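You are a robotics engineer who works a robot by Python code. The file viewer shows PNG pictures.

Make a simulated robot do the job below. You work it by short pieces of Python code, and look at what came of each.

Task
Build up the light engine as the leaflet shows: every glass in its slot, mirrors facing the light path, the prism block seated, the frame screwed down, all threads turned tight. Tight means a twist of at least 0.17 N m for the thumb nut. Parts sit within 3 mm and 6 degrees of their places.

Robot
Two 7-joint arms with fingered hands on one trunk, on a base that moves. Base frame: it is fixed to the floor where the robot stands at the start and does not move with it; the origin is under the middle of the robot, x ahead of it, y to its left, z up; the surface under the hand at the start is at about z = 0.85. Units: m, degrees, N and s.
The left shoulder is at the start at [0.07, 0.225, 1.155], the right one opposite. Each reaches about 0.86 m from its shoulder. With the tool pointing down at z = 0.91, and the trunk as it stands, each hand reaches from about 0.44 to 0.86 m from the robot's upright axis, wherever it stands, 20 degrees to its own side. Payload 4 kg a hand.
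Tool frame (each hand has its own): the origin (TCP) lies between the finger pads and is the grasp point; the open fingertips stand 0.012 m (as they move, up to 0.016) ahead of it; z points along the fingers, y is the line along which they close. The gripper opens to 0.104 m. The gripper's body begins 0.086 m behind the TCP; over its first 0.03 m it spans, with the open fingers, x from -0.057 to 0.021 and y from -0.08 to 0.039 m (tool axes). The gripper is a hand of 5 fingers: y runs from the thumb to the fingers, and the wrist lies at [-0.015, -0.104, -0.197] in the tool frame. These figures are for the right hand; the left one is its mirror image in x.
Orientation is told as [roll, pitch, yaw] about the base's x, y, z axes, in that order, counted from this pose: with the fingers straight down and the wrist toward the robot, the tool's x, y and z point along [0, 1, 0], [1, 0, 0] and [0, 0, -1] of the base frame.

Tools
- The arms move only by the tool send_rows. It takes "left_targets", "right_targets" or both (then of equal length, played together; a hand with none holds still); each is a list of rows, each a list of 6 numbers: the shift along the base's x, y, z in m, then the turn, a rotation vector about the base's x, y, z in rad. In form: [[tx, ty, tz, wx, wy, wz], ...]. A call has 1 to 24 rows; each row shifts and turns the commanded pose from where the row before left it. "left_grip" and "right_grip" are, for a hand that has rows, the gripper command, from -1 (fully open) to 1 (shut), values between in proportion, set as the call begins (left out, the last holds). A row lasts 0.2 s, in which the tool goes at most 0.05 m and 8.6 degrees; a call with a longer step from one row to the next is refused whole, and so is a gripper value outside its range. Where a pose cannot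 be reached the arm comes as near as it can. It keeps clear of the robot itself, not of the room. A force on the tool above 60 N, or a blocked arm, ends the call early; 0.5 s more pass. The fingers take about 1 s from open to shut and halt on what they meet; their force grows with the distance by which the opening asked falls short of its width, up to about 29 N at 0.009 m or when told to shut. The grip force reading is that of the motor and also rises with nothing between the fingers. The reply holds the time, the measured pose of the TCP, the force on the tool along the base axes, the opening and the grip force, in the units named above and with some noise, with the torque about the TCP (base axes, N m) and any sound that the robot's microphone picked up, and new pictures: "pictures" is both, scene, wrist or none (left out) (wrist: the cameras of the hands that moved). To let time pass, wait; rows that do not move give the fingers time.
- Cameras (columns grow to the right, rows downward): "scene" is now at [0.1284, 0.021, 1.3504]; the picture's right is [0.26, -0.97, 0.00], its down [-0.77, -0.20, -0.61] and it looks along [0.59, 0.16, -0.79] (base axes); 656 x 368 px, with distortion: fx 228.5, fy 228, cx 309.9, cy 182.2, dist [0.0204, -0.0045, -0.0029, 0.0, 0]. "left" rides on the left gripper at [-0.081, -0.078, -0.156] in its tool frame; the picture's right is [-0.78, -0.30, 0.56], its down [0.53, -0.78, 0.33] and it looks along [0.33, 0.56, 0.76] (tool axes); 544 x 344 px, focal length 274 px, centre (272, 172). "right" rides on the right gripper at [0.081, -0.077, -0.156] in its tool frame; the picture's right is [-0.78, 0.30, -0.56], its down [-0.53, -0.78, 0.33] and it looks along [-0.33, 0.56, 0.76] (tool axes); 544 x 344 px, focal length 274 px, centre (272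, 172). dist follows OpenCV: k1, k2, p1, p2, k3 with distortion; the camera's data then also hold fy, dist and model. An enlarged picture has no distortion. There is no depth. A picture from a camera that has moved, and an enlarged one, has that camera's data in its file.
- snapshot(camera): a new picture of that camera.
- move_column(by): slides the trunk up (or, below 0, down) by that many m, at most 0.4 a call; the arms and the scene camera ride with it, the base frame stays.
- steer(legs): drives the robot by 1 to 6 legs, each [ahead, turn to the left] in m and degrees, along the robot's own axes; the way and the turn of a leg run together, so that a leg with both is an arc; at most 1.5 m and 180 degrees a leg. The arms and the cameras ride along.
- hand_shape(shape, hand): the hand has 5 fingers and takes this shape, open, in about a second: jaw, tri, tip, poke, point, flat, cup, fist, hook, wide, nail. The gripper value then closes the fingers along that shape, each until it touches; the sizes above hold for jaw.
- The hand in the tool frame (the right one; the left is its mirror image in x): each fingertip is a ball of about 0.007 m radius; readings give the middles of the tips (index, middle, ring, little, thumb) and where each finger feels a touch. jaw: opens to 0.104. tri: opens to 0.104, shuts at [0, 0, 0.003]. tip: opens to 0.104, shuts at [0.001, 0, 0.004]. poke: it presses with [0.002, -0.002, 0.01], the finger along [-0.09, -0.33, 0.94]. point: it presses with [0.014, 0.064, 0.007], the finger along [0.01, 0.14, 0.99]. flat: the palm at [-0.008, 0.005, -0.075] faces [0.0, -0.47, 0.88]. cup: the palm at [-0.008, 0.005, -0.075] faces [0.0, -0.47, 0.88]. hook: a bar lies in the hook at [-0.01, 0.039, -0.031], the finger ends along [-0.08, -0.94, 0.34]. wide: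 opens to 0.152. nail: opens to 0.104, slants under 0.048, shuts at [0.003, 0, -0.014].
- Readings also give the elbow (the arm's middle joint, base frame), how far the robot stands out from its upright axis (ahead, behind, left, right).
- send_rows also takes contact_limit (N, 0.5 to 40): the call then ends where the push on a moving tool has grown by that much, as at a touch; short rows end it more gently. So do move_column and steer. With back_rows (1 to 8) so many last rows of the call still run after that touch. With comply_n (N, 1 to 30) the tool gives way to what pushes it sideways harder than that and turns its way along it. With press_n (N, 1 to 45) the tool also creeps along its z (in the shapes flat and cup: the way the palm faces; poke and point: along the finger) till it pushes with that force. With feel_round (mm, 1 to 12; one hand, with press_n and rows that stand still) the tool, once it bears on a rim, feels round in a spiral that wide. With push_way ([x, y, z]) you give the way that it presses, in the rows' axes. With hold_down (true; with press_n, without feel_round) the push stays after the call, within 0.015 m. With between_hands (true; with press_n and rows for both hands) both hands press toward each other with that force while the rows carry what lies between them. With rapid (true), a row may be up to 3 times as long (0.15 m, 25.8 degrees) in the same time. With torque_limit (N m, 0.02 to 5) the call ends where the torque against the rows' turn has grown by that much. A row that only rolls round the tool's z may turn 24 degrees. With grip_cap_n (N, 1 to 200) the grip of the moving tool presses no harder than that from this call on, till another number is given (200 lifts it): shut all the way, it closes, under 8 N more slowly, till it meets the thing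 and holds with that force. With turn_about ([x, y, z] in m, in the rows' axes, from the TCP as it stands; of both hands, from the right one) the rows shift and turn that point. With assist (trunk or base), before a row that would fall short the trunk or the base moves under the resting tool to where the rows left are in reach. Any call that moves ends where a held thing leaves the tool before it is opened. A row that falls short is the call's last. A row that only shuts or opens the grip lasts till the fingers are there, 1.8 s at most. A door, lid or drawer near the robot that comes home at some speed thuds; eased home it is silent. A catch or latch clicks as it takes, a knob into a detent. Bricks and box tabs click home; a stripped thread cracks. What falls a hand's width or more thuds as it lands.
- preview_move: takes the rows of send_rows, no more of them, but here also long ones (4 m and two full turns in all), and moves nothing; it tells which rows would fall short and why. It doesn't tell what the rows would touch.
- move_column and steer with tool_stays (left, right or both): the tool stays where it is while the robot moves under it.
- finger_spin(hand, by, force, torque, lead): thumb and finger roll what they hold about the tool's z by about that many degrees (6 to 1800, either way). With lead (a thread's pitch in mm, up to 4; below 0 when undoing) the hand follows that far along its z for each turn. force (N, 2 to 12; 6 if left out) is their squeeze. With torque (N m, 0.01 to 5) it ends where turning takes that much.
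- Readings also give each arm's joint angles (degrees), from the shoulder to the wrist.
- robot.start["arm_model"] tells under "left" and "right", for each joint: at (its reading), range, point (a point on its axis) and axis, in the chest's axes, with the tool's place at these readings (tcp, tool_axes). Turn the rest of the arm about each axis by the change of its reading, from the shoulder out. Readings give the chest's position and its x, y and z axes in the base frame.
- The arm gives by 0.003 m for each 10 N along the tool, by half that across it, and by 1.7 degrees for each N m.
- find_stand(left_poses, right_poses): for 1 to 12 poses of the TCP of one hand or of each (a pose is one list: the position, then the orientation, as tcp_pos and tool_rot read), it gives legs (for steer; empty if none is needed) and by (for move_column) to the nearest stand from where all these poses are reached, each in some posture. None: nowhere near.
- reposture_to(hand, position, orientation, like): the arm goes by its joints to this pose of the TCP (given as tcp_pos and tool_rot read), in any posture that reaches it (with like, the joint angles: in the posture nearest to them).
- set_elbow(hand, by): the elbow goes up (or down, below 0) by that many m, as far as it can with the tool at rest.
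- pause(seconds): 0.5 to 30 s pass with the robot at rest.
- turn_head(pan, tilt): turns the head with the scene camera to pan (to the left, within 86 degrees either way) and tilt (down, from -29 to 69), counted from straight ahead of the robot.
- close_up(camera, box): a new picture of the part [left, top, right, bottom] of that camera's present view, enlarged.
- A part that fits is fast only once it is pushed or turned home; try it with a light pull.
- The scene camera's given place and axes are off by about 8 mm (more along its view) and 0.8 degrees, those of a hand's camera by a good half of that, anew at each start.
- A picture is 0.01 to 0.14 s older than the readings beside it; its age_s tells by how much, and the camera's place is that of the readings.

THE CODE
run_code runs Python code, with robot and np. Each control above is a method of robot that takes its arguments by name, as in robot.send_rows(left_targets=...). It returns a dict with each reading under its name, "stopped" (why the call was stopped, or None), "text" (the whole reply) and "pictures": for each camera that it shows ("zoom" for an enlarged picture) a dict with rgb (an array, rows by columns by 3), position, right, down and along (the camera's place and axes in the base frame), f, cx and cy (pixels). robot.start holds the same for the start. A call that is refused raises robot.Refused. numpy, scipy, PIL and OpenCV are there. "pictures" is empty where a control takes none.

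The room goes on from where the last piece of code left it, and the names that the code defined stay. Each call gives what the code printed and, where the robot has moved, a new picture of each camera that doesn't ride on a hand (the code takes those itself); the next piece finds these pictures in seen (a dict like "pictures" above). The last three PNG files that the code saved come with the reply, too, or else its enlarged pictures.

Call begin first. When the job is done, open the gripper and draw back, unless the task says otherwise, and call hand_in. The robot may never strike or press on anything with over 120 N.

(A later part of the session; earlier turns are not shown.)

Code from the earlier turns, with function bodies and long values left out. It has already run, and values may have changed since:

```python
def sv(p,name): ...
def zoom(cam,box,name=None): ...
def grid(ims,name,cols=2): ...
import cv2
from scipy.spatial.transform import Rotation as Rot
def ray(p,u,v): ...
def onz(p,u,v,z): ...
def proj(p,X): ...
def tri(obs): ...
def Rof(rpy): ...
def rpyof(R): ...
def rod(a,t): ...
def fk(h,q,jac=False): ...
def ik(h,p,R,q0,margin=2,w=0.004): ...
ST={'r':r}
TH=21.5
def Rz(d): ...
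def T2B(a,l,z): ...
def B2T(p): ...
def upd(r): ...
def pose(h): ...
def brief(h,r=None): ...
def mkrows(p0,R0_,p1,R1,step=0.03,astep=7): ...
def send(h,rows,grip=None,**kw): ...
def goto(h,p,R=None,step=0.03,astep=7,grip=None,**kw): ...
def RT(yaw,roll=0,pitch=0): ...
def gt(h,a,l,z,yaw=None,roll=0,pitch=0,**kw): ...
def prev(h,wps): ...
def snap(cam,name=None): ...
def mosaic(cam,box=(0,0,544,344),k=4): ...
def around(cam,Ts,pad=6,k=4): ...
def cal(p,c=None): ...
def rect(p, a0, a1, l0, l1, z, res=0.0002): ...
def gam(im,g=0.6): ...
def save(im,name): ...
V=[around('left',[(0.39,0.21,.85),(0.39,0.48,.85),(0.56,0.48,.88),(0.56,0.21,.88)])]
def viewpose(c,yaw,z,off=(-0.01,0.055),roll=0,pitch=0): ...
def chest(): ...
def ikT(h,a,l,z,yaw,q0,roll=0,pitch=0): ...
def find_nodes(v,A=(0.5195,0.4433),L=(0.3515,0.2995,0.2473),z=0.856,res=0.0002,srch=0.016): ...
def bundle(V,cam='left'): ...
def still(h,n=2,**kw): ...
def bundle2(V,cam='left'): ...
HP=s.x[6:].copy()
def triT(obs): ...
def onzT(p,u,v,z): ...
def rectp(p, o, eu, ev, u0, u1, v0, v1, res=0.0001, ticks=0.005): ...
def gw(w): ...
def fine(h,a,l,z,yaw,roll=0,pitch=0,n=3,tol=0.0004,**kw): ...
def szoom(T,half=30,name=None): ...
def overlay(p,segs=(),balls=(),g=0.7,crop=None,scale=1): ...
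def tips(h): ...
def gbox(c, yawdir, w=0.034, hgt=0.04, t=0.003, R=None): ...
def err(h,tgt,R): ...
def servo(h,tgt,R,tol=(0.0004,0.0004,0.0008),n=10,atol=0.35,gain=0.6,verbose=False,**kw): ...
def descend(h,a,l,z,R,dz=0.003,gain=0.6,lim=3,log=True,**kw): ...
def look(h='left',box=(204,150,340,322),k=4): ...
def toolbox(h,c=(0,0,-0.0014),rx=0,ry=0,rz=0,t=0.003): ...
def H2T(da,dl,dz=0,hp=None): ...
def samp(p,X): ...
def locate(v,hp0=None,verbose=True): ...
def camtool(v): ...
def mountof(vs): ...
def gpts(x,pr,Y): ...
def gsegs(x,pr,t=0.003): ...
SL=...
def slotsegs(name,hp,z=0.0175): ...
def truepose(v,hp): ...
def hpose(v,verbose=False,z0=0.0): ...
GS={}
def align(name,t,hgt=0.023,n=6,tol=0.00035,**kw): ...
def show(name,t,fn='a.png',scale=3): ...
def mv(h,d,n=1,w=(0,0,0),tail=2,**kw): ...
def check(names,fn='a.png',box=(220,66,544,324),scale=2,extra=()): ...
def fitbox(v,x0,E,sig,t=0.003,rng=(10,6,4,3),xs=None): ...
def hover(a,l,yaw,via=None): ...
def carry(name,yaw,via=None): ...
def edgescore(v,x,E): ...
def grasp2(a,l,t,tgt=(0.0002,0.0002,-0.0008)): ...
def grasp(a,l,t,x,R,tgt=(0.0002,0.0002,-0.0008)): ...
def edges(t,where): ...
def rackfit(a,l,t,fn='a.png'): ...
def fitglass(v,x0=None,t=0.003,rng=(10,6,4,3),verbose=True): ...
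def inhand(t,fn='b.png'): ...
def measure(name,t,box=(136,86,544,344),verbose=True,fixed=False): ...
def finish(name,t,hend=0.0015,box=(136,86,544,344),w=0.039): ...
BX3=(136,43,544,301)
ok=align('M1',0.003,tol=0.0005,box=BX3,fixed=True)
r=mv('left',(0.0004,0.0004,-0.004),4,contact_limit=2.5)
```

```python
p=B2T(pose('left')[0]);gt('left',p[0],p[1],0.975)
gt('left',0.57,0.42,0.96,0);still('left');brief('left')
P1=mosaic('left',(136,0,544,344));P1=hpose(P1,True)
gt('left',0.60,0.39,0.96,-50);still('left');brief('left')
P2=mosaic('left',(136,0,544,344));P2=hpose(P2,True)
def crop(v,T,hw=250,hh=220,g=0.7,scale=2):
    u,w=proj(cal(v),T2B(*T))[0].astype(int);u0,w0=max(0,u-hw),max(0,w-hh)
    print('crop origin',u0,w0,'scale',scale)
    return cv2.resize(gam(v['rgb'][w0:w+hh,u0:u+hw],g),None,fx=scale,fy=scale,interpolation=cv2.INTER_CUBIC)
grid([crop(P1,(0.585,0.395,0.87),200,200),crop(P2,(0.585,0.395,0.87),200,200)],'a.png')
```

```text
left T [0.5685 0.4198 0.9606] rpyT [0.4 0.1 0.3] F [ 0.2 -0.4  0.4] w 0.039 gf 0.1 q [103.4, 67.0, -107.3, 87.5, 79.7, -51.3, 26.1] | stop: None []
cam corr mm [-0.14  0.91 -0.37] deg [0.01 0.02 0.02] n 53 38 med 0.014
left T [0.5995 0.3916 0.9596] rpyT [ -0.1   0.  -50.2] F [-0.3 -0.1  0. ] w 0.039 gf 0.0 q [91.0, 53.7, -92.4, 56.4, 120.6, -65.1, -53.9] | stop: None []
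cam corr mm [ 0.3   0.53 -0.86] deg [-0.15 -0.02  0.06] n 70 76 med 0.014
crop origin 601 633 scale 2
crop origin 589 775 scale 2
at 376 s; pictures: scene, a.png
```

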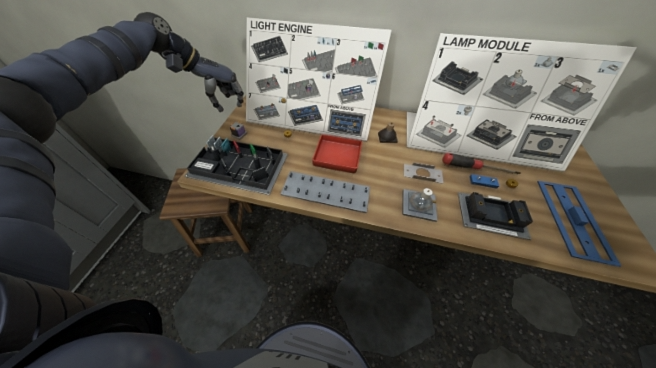

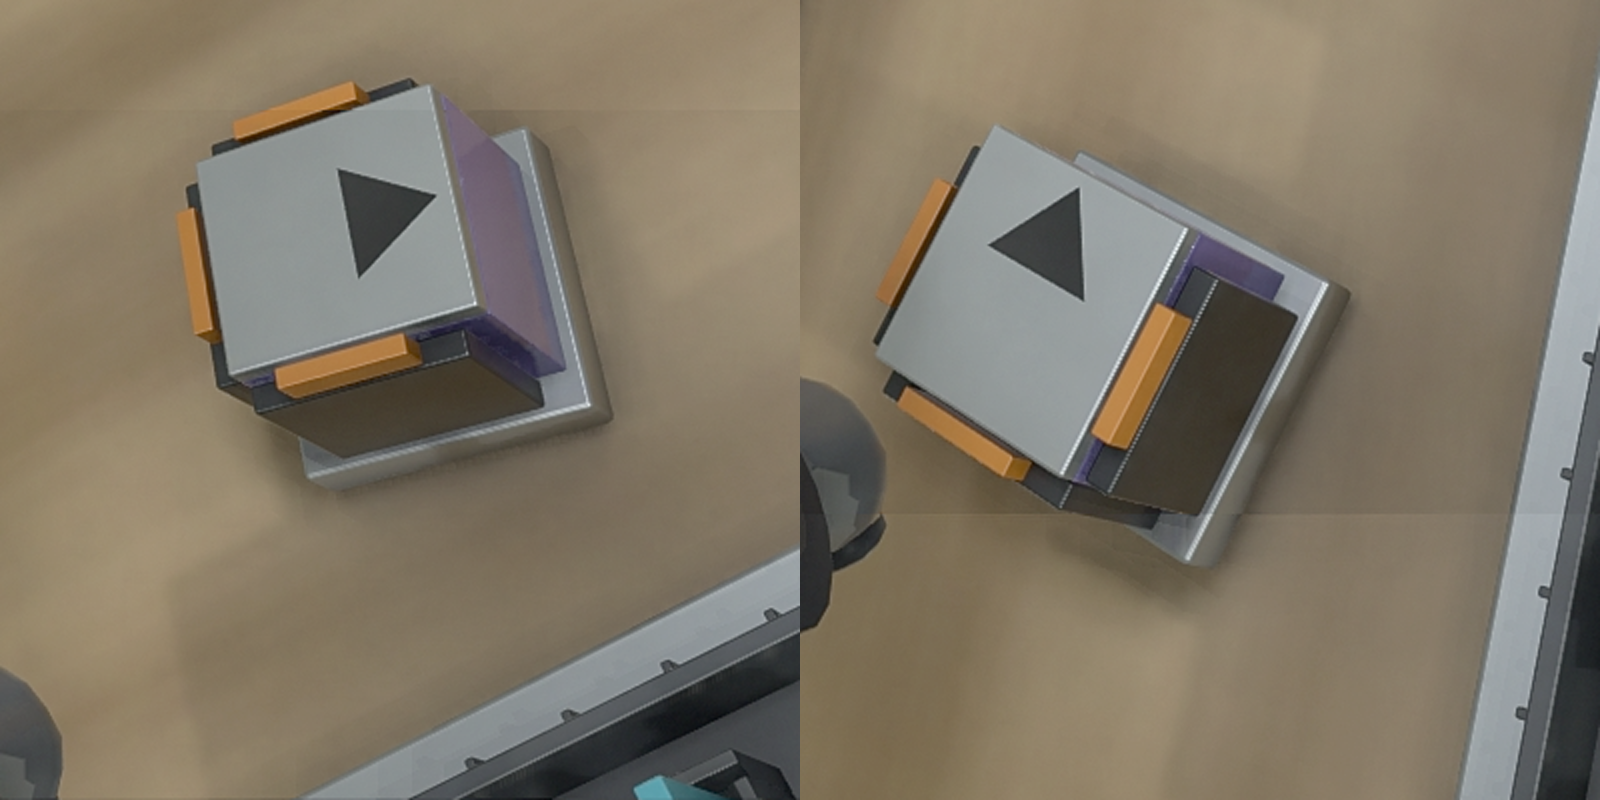

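```python
c1=lambda u,v:(601+u/2,633+v/2); c2=lambda u,v:(589+(u-800)/2,775+v/2)
pts=dict(topBR=((431,86),(996,125)),topFR=((477,304),(1186,229)),topFL=((230,375),(1063,474)),topBL=((196,163),(875,355)),tip=((436,195),(1080,186)),triB=((338,169),(988,245)),triF=((359,279),(1085,302)),
 baseFRtop=((588,404),(1328,283)),baseFRbot=((613,420),(1351,293)),baseFLtop=((308,478),(1186,560)),baseBRtop=((526,129),(1079,152)),panTopR=((469,355),(1217,281)),panTopL=((255,413),(1109,492)),panBotR=((544,405),(1297,317)),tabR=((409,350),(1178,314)),tabL=((279,386),(1110,444)))
PP={}
for n,(a,b) in pts.items():
    X,e=triT([(P1,*c1(*a)),(P2,*c2(*b))]);PP[n]=X;print(n,X,e)
ctr=np.mean([PP[k] for k in ('topBR','topFR','topFL','topBL')],0);d=(PP['topBR']+PP['topFR']-PP['topBL']-PP['topFL'])/2
ang=np.degrees(np.arctan2(d[1],d[0]));print(ctr,ang,np.linalg.norm(d))
for n in PP: print(n,((PP[n]-[ctr[0],ctr[1],0.85])@Rz(ang)*1000).round(1))
vs=[hpose(V[i]) for i in (3,5,7)]
grid([rectp(v,H2T(-0.038,0,z),(0,-1,0),(1,0,0),-0.03,0.03,-0.03,0.03) for z in (0,0.009) for v in vs],'a.png',3)
```

```text
topBR [0.6093 0.3705 0.8888] [0.1 0.1]
topFR [0.5831 0.3778 0.8886] [0.1 0.1]
topFL [0.5903 0.407  0.8898] [0. 0.]
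topBL [0.6176 0.4001 0.8888] [0.1 0.1]
tip [0.5962 0.3758 0.8902] [0. 0.]
triB [0.6061 0.3846 0.8895] [0.1 0.1]
triF [0.5927 0.3883 0.8893] [0. 0.]
baseFRtop [0.5775 0.3774 0.859 ] [0.1 0.1]
baseFRbot [0.5775 0.3771 0.8504] [0.1 0.1]
baseFLtop [0.587  0.413  0.8591] [0.2 0.2]
baseBRtop [0.6136 0.3677 0.8579] [0.3 0.3]
panTopR [0.5804 0.3822 0.8838] [0.1 0.1]
panTopL [0.5866 0.4075 0.8854] [0. 0.]
panBotR [0.5802 0.3821 0.8588] [0.1 0.1]
tabR [0.5824 0.3871 0.888 ] [0.2 0.2]
tabL [0.5865 0.4025 0.8885] [0.1 0.1]
[0.6001 0.3889 0.889 ] -104.76754198444439 0.03041023676330064
topBR [15.4 13.6 38.8]
topFR [ 15.  -13.6  38.6]
topFL [-15.1 -14.1  39.8]
topBL [-15.3  14.1  38.8]
tip [13.6 -0.4 40.2]
triB [ 2.6  6.9 39.5]
triF [ 2.4 -7.  39.3]
baseFRtop [ 16.8 -18.9   9. ]
baseFRbot [ 17.1 -18.8   0.4]
baseFLtop [-20.  -18.8   9.1]
baseBRtop [17.  18.5  7.9]
panTopR [ 11.4 -17.3  33.8]
panTopL [-14.6 -17.8  35.4]
panBotR [ 11.6 -17.5   8.8]
tabR [  6.2 -16.6  38. ]
tabL [ -9.7 -16.6  38.5]
at 376 s; pictures: a.png
```

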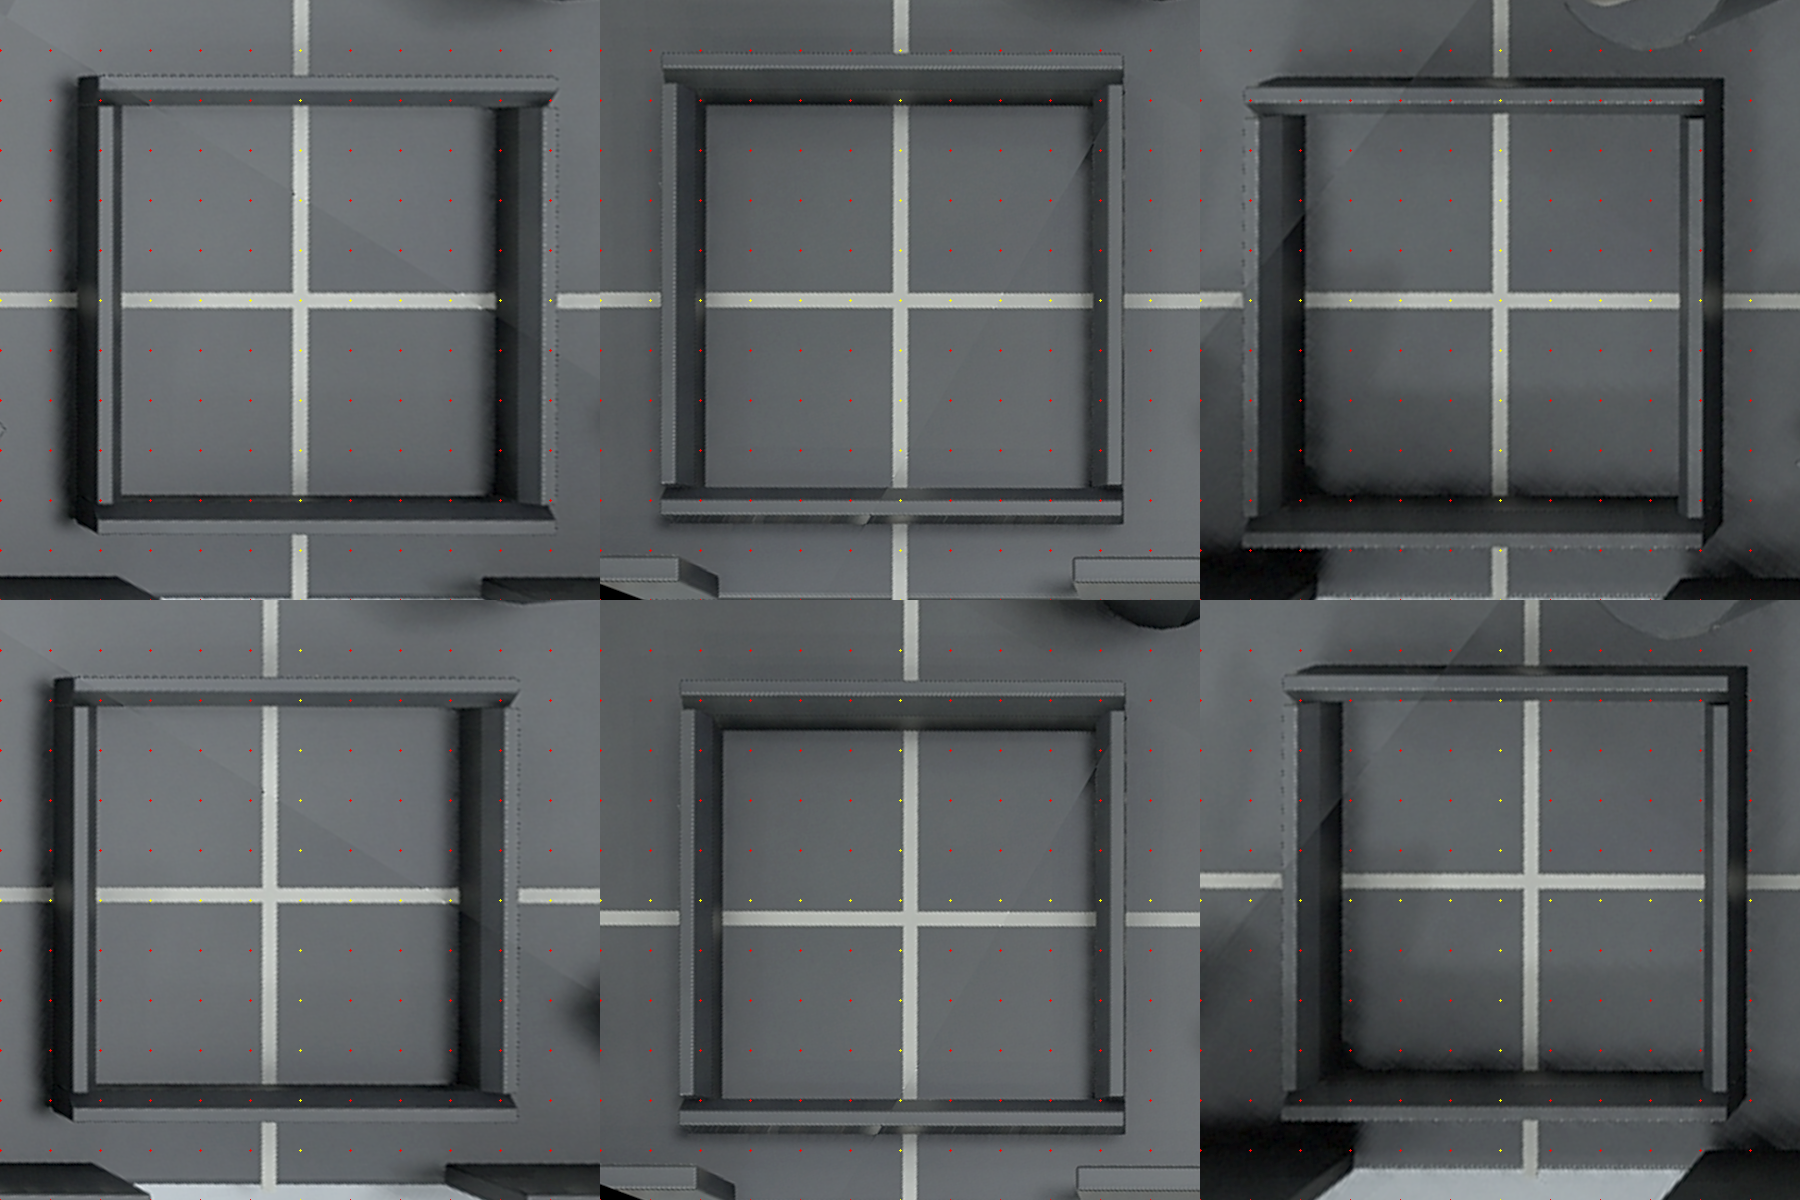

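```python
PH=0.0395
def psegs():
    tp=[(-0.0168,-0.014,0),(0.0137,-0.014,0),(0.0137,0.014,0),(-0.0168,0.014,0)]
    tr=[(-0.0151,0,0),(-0.0041,0.007,0),(-0.0041,-0.007,0)]
    E=[(tp[i],tp[(i+1)%4]) for i in range(4)]+[(tr[i],tr[(i+1)%3]) for i in range(3)]
    B=[((-0.019,-0.018,PH-0.008),(-0.019,0.018,PH-0.008)),((-0.019,-0.018,PH),(-0.019,0.018,PH)),((-0.019,0.019,PH-0.008),(-0.019,0.019,PH)),((-0.018,-0.019,PH),(-0.004,-0.019,PH)),((-0.018,-0.019,PH-0.008),(-0.004,-0.019,PH-0.008))]
    return E,B
def pfit(v,x0,sig,starts=((0,0),),fn='a.png',useB=True,extra=()):
    E,B=psegs();EE=E+(B if useB else []);C=[]
    for dx,dy in starts:
        x,n,md=fitbox(v,x0,EE,sig,rng=(8,5,3),xs=np.array(x0)+[dx,dy,0,0,0,0]);C.append((edgescore(v,x,EE),x,n,md))
    sc,x,n,md=max(C,key=lambda c:c[0]);pr=camtool(v)
    print('prism in tool mm',(x[:3]*1000).round(2),x[3:].round(1),'prior',(np.array(x0[:3])*1000).round(1),n,'%.2f score %.1f'%(md,sc))
    save(overlay(v,[(gpts(x,pr,e),(255,0,255)) for e in E+B]+list(extra),crop=(gpts(x,pr,[0,0,0.018])[0],460,380),scale=2),fn)
    return x,pr[1]
PC=np.array([0.6005,0.3904,0.8895]);PY=-14.8
def ploc(fn='a.png'):
    v=mosaic('left',(204,130,340,302));p,R=camtool(v)
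    return pfit(v,np.r_[R.T@(T2B(*PC)-p),0,0,0],[.001,.001,.0004,0.3,0.3,1],[(a,b) for a in (-.001,.001) for b in (-.001,.001)],fn)
t_=PC+Rz(PY)@np.array([0,0.003,0])
gt('left',t_[0],t_[1],0.96,PY,grip=gw(0.044));still('left')
gt('left',t_[0],t_[1],0.915,PY,step=0.008,contact_limit=3);still('left');brief('left')
x,R=ploc()
```

```text
left T [0.6013 0.3944 0.9152] rpyT [  0.   -0.1 -14.9] F [-0.2  0.4  0.3] w 0.0435 gf 0.0 q [94.3, 60.2, -104.7, 76.4, 93.9, -42.8, 1.4] | stop: None []
prism in tool mm [-3.94  1.58 26.58] [ 0.5  0.5 -0.1] prior [-4.7  1.  25.6] 129 0.45 score 28.7
at 382 s; pictures: scene, a.png
```

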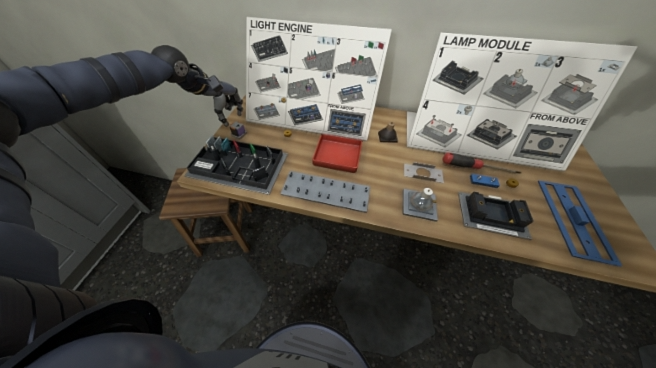

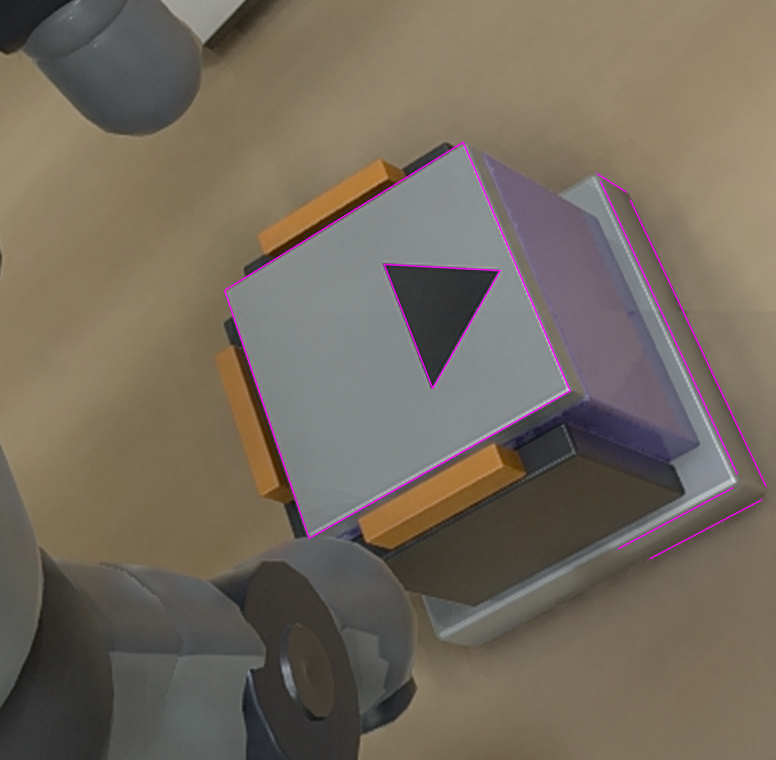

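```python
tg=np.array([-0.003,0.0002,-0.0055]);d=B2T(R@(x[:3]-tg))
mv('left',(d[0],d[1],-0.006),2,contact_limit=3,tail=1)
r=mv('left',(0,0,d[2]+0.006),8,contact_limit=2.5)
if not r['stopped']:
    x,R=ploc();e=x[:3]-tg
    if np.abs(e).max()<0.0025:
        if np.abs(e).max()>0.0007: mv('left',B2T(R@e),1,contact_limit=2.5)
        r=send('left',[[0]*6]*4,grip=1,grip_cap_n=9);print('closed',r['left_grip_width'],r['left_finger_force'],r.get('left_touch'))
        r=send('left',[[0,0,0.002,0,0,0]]*4+[[0,0,0.005,0,0,0]]*3+[[0]*6]*4);brief('left');print(r['left_mean force'])
        v=mosaic('left',(204,130,340,302))
        px,R=pfit(v,np.r_[tg,0,0,0],[.002,.002,.002,3,3,3],[(a,b) for a in (-.001,.001) for b in (-.001,.001)],'b.png')
```

```text
mv [ 1.2 -1.3 -6. ] -> T [0.6008 0.3933 0.9102] F [-0.7 -0.7  0.8] w 0.0435 gf 0.0  
 mv [  0.    0.  -26.1] -> T [0.6015 0.393  0.8834] F [-0.2  0.4 -0.4] w 0.0435 gf 0.1  
prism in tool mm [-3.5  -0.2  -6.39] [ 1.5  0.7 -0.2] prior [-3.   0.5 -6.8] 129 0.26 score 28.1
 mv [-0.5 -0.4  0.9] -> T [0.6009 0.3942 0.8848] F [-0.  -0.3  0.4] w 0.0435 gf 0.0  
closed 0.0322 9.0 [[-0.0009, 0.0174, 0.0042], None, None, None, [-0.0007, -0.0179, 0.0031]]
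left T [0.6013 0.3931 0.9072] rpyT [  0.   -0.1 -14.9] F [ 0.1  0.4 -1.9] w 0.0322 gf 9.0 q [92.9, 59.9, -104.8, 76.1, 93.5, -41.3, 1.6] | stop: None ['left_touch: [[0.0, 0.017, 0.004], -, -, -, [-0.0002, -0.0182, 0.0027]]']
[0.08, 0.12, -0.97]
prism in tool mm [-2.85  1.29 -4.66] [1.1 1.3 0.3] prior [-3.   0.2 -5.5] 128 0.63 score 27.2
at 390 s; pictures: scene, a.png, b.png
```

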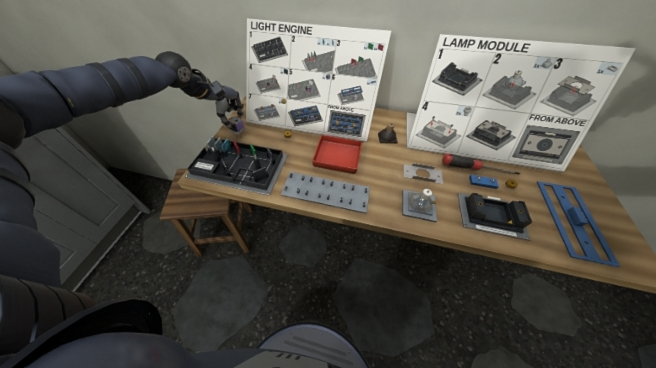

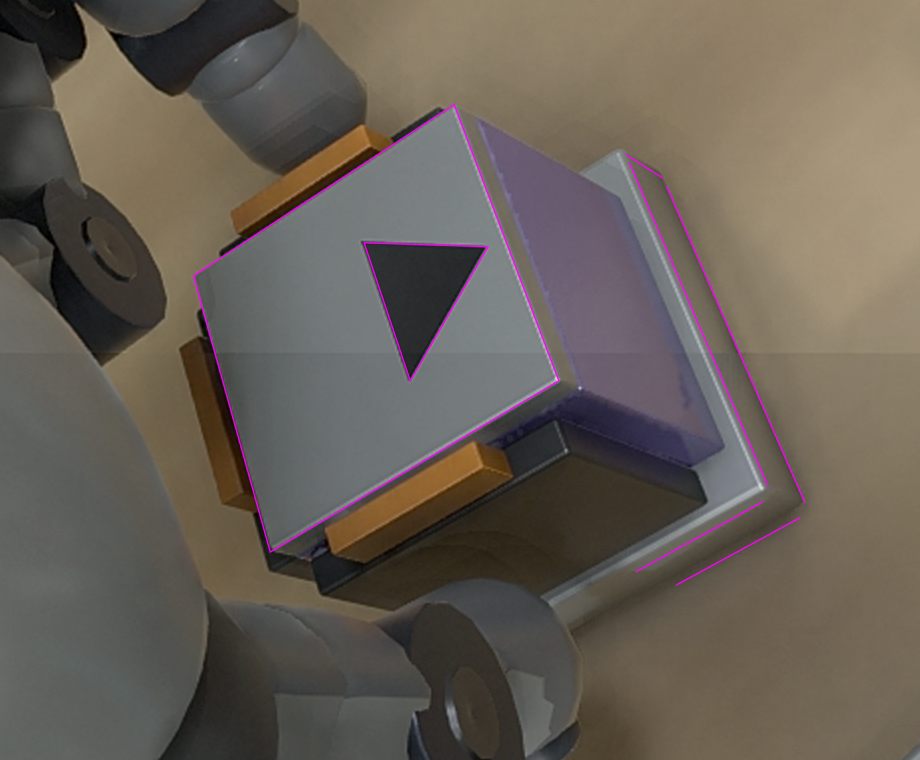

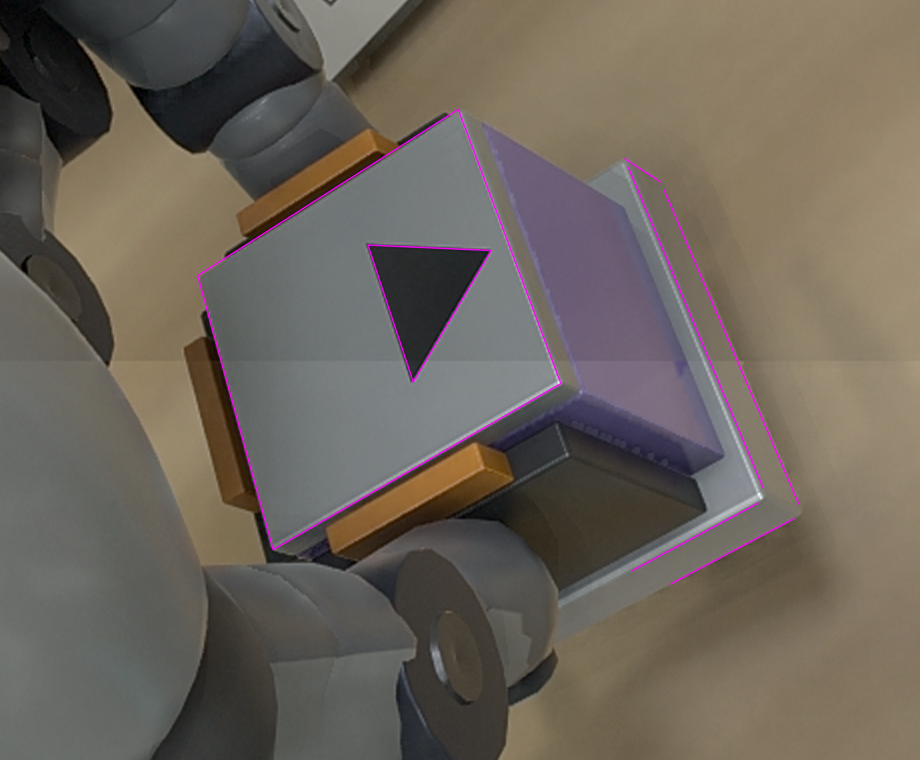

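```python
SC=H2T(-0.038,0)
print(prev('left',[(0.6,0.393,0.975,-15),(SC[0]+0.003,SC[1],0.975,-90),(SC[0]+0.003,SC[1],0.89,-90)]).split('\n')[0])
gt('left',0.598,0.393,0.975,step=0.015);gt('left',SC[0]+0.003,SC[1],0.975,-90,step=0.02,astep=5);still('left')
gt('left',SC[0]+0.003,SC[1],0.94,-90,step=0.01,contact_limit=3);still('left');brief('left')
def pmeasure(fn='a.png',verbose=True,useB=True):
    global px
    v=hpose(mosaic('left',(136,86,408,344)),verbose);GS['v']=v
    sq=[(np.array([T2B(*H2T(-0.038+a*0.021,l*0.021,0.009)) for a,l in ((-1,-1),(1,-1),(1,1),(-1,1),(-1,-1))]),(0,255,0))]
    px,_=pfit(v,px,[.001,.001,.001,2,2,2],[(0,0),(0.0007,0),(-0.0007,0)],fn,useB,sq);pr=camtool(v)
    b=B2T(gpts(px,pr,[0,0,PH])[0]);Q=Rz(-TH)@pr[1]@Rot.from_euler('xyz',px[3:],degrees=True).as_matrix()
    w=Rot.from_matrix(Rof([0,0,-90+np.degrees(HP[3])])@Q.T).as_rotvec()
    print('prism bottom - seat mm',((b-SC)*1000).round(2),'rot err',np.degrees(w).round(1))
    return b,w,pr
b,w,pr=pmeasure()
save(gam(GS['v']['rgb'],0.6),'b.png')
```

```text
every row is in reach
left T [0.4399 0.2954 0.9406] rpyT [  0.1   0.3 -90.2] F [ 0.7 -0.5 -1.6] w 0.0314 gf 8.7 q [89.0, 67.4, -92.9, 93.9, 123.6, -71.2, -70.3] | stop: None ['left_touch: [[-0.0001, 0.0182, 0.0042], -, -, -, [0.0004, -0.0186, 0.0033]]']
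cam corr mm [-0.29  0.43 -0.26] deg [-0.2   0.1  -0.07] n 36 31 med 0.018
prism in tool mm [-3.23  0.95 -4.7 ] [ 0.7  1.7 -0.1] prior [-2.9  1.3 -4.7] 129 0.52 score 28.2
prism bottom - seat mm [ 2.43 -0.44 47.37] rot err [-0.8  1.7 -0.1]
at 398 s; pictures: scene, a.png, b.png
```

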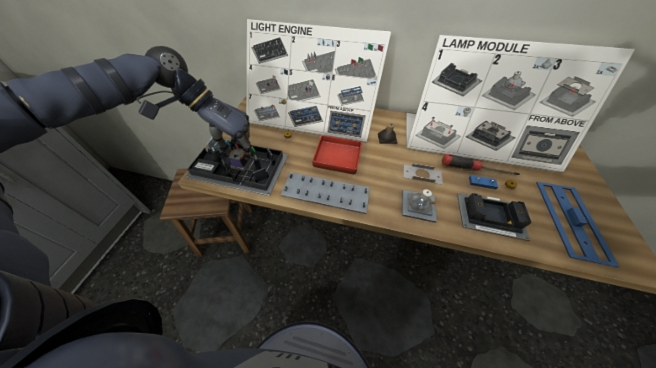

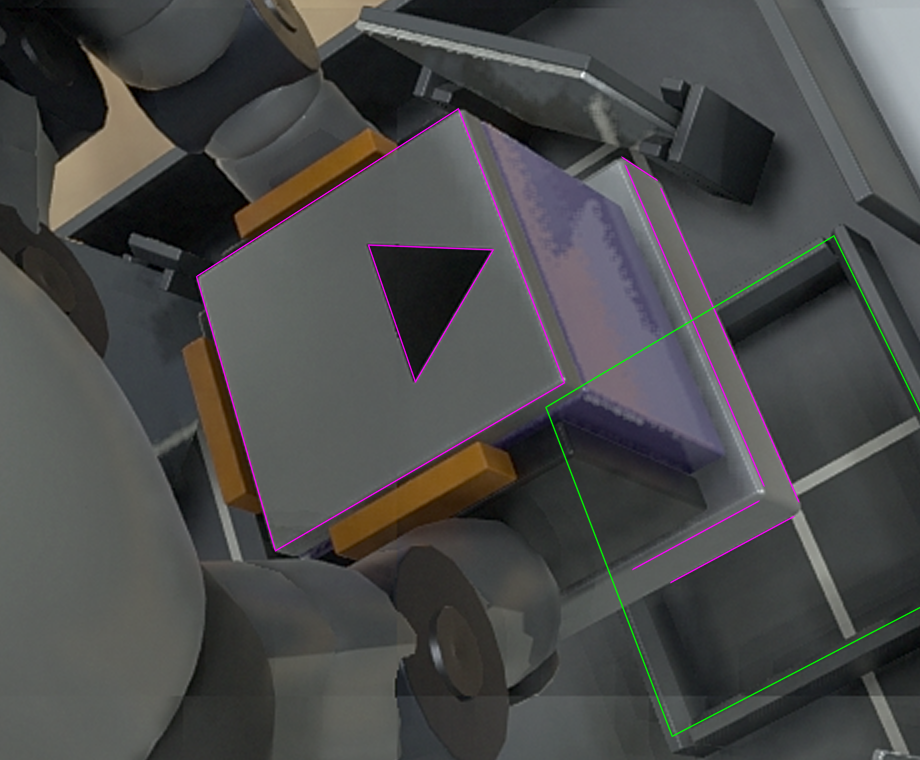

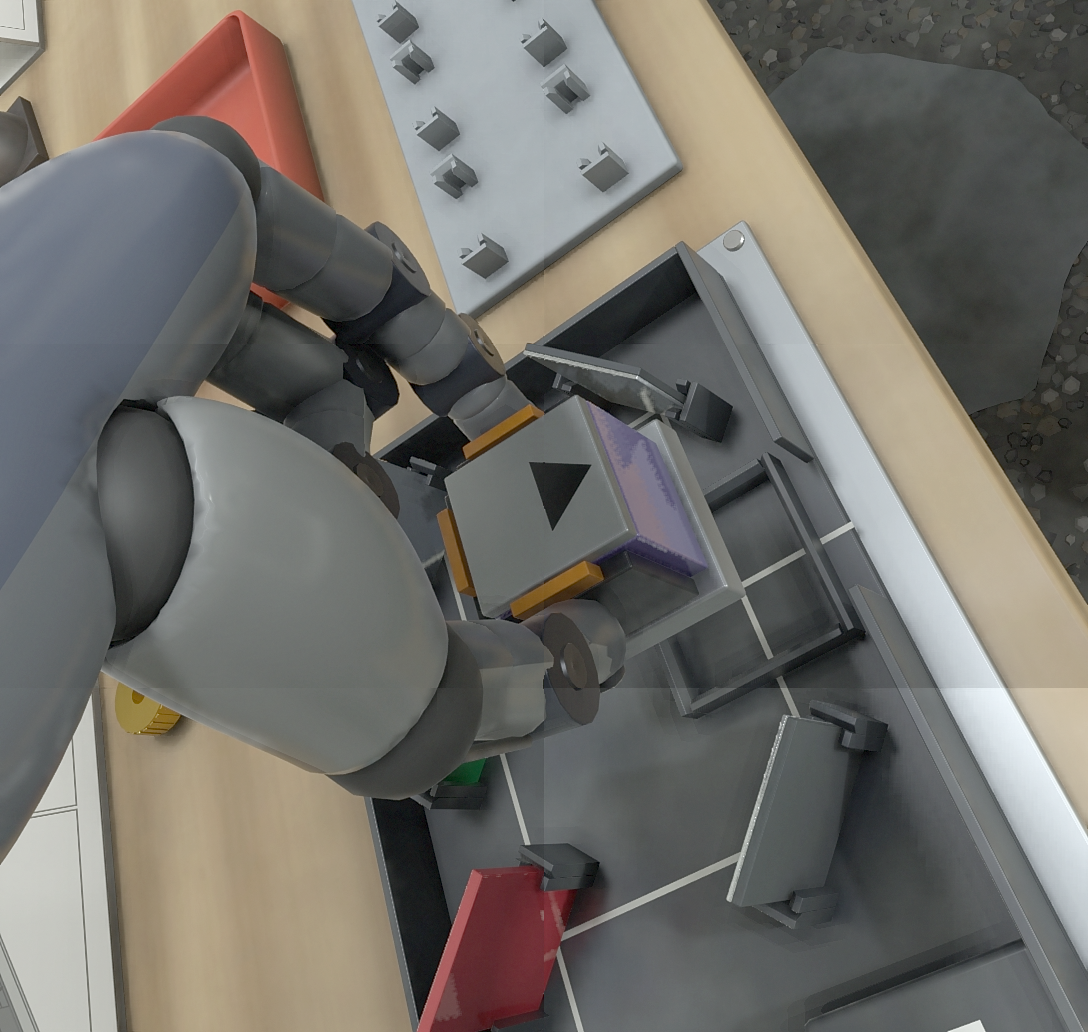

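```python
def pstep(b,w,pr,hgt,wg=0.0,n=None,off=(0.0004,-0.0002,0)):
    e=SC+np.array(off)+[0,0,hgt]-b;wr=w*wg;tcp=B2T(pr[0])
    d=e+(Rot.from_rotvec(wr).as_matrix()-np.eye(3))@(tcp-b)
    return mv('left',d,n or max(1,int(np.ceil(np.linalg.norm(d)/0.004))),np.degrees(wr),contact_limit=3)
pstep(b,w,pr,0.042,0.6)
b,w,pr=pmeasure(verbose=False);pstep(b,w,pr,0.014)
b,w,pr=pmeasure()
if np.linalg.norm((b-SC)[:2]-[0.0004,-0.0002])>0.0006:
    pstep(b,w,pr,0.013);b,w,pr=pmeasure()
szoom(H2T(-0.038,0,0.03),18,'b.png');print(ST['r'].get('left_touch'))
```

```text
mv [-1.4  0.5 -5.4] -> T [0.4369 0.2957 0.9359] F [ 0.  -0.  -1.3] w 0.0314 gf 9.0  
prism in tool mm [-3.26  0.96 -4.71] [ 0.7  1.7 -0.1] prior [-3.2  0.9 -4.7] 129 0.50 score 28.9
prism bottom - seat mm [ 0.6  -0.31 41.38] rot err [-0.2  0.8 -0. ]
 mv [ -0.2   0.1 -27.4] -> T [0.4385 0.2951 0.9056] F [ 0.4  0.2 -1.1] w 0.0314 gf 9.0  
cam corr mm [0.17 0.74 0.  ] deg [-0.14  0.13  0.01] n 12 25 med 0.018
prism in tool mm [-3.36  0.86 -4.91] [ 0.7  1.8 -0. ] prior [-3.3  1.  -4.7] 129 0.50 score 29.4
prism bottom - seat mm [ 0.08 -0.79 14.42] rot err [-0.1  1.   0. ]
 mv [ 0.3  0.6 -1.4] -> T [0.4377 0.2962 0.9065] F [-0.2 -0.1 -1.1] w 0.0314 gf 8.6  
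cam corr mm [ 1.41  2.   -0.62] deg [-0.17  0.18 -0.05] n 15 30 med 0.018
prism in tool mm [-3.33  0.9  -4.81] [ 0.8  1.7 -0.1] prior [-3.4  0.9 -4.9] 129 0.44 score 29.3
prism bottom - seat mm [ 0.28 -0.5  13.4 ] rot err [-0.2  0.9 -0. ]
[[-0.0003, 0.0184, 0.0043], None, None, None, [0.0004, -0.0178, 0.0032]]
at 401 s; pictures: scene, a.png, b.png
```

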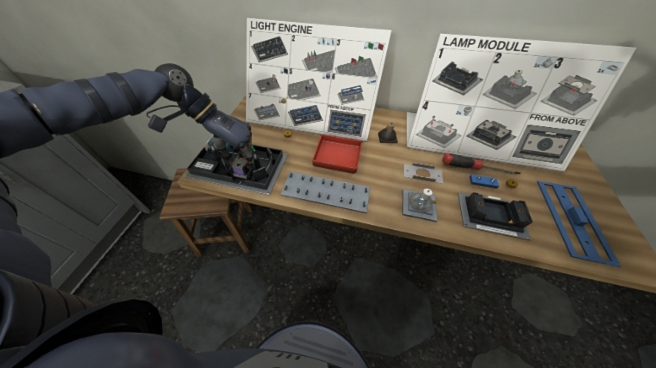

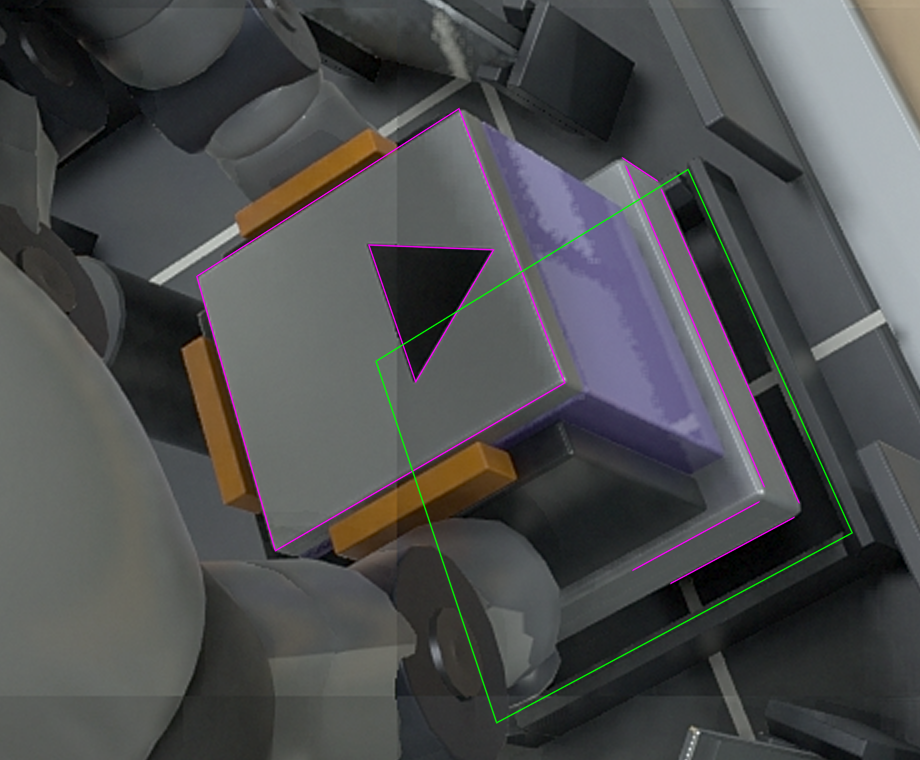

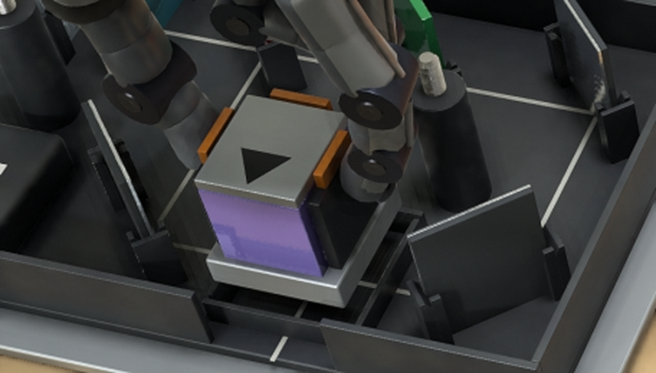

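```python
r=mv('left',(0,0.0002,-0.0135),9,contact_limit=3,tail=3)
b,w,pr=pmeasure(useB=False)
szoom(H2T(-0.038,0,0.03),18,'b.png');print(ST['r'].get('left_touch'))
```

```text
mv [  0.    0.2 -13.5] -> T [0.4377 0.2954 0.8936] F [ 0.1 -0.3 -1.1] w 0.031 gf 9.0  
cam corr mm [0.29 1.27 0.12] deg [-0.2   0.1   0.03] n 16 29 med 0.016
prism in tool mm [-3.21  0.29 -5.49] [1.4 1.9 0.7] prior [-3.3  0.9 -4.8] 77 0.22 score 30.0
prism bottom - seat mm [0.38 0.88 0.64] rot err [-0.8  1.   0.8]
[[0.0003, 0.0176, 0.004], None, None, None, [0.0018, -0.0181, 0.0033]]
at 404 s; pictures: scene, a.png, b.png
```

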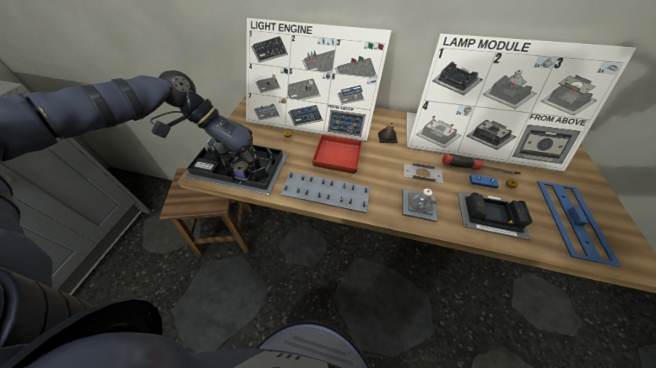

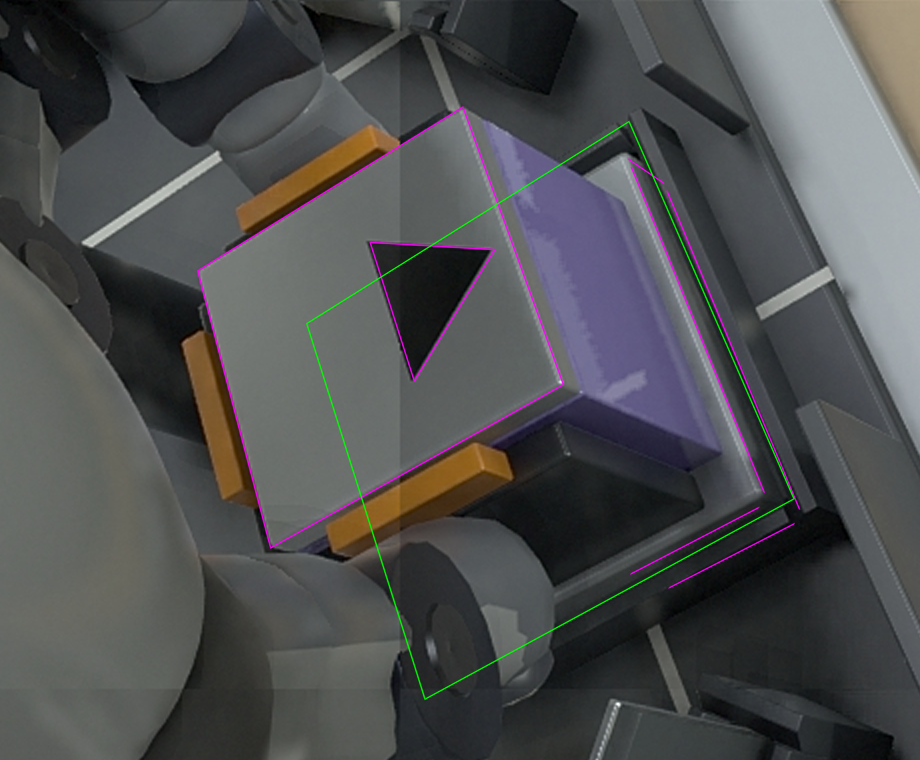

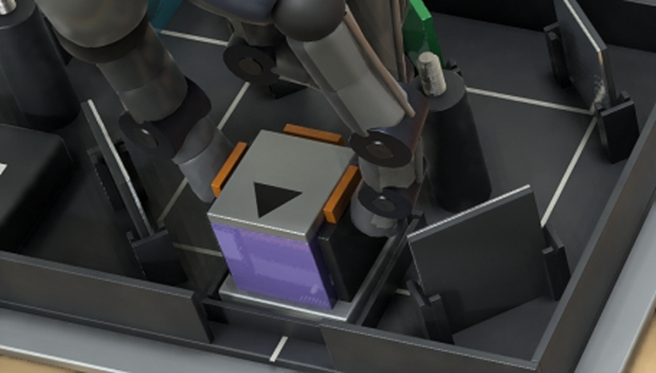

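```python
r=mv('left',(0,0,-0.001),1,contact_limit=3,tail=3)
r=still('left',4,grip=gw(0.040));brief('left')
mv('left',(0,0,0.02),5,contact_limit=3)
mv('left',(0,0,0.06),3)
gt('left',0.49,0.42,0.99,-20);still('left');brief('left')
v=hpose(mosaic('left',(136,0,544,344)),True);A1=v
segs=[]
for n in SL:
    da,dl,ang=SL[n];ang={0:0,-45:45,45:-45}[ang]
    segs+=[(s,(255,0,255)) for s in gbox(H2T(da,dl,0.04),ang+np.degrees(HP[3]))[:2]]
E,B=psegs();prS=(T2B(*(SC+[0,0,PH])),RT(-90+np.degrees(HP[3])))
segs+=[(gpts(np.zeros(6),prS,e),(255,0,255)) for e in E]
save(overlay(v,segs,g=0.6),'a.png')
```

```text
mv [ 0.  0. -1.] -> T [0.438  0.2952 0.8933] F [-0.1 -0.1 -0.7] w 0.0305 gf 8.6  
left T [0.437  0.2953 0.8916] rpyT [ -0.7  -0.5 -90.1] F [ 0.5  0.9 -0.4] w 0.0386 gf 0.0 q [86.1, 66.4, -97.2, 91.9, 124.9, -66.4, -75.1] | stop: None []
 mv [ 0.  0. 20.] -> T [0.4371 0.2958 0.9118] F [-0.3  0.3  0.1] w 0.0388 gf 0.1  
 mv [ 0.  0. 60.] -> T [0.4389 0.2967 0.9709] F [0.1 0.2 0.4] w 0.0388 gf 0.1  
left T [0.4893 0.42   0.9899] rpyT [ -0.3   0.1 -20.4] F [-0.8 -0.1 -0.1] w 0.0392 gf 0.0 q [95.8, 80.7, -91.0, 98.2, 93.7, -57.7, -2.9] | stop: None []
cam corr mm [-0.4   0.9  -0.65] deg [-0.24 -0.24 -0.05] n 78 78 med 0.017
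at 413 s; pictures: scene, a.png
```

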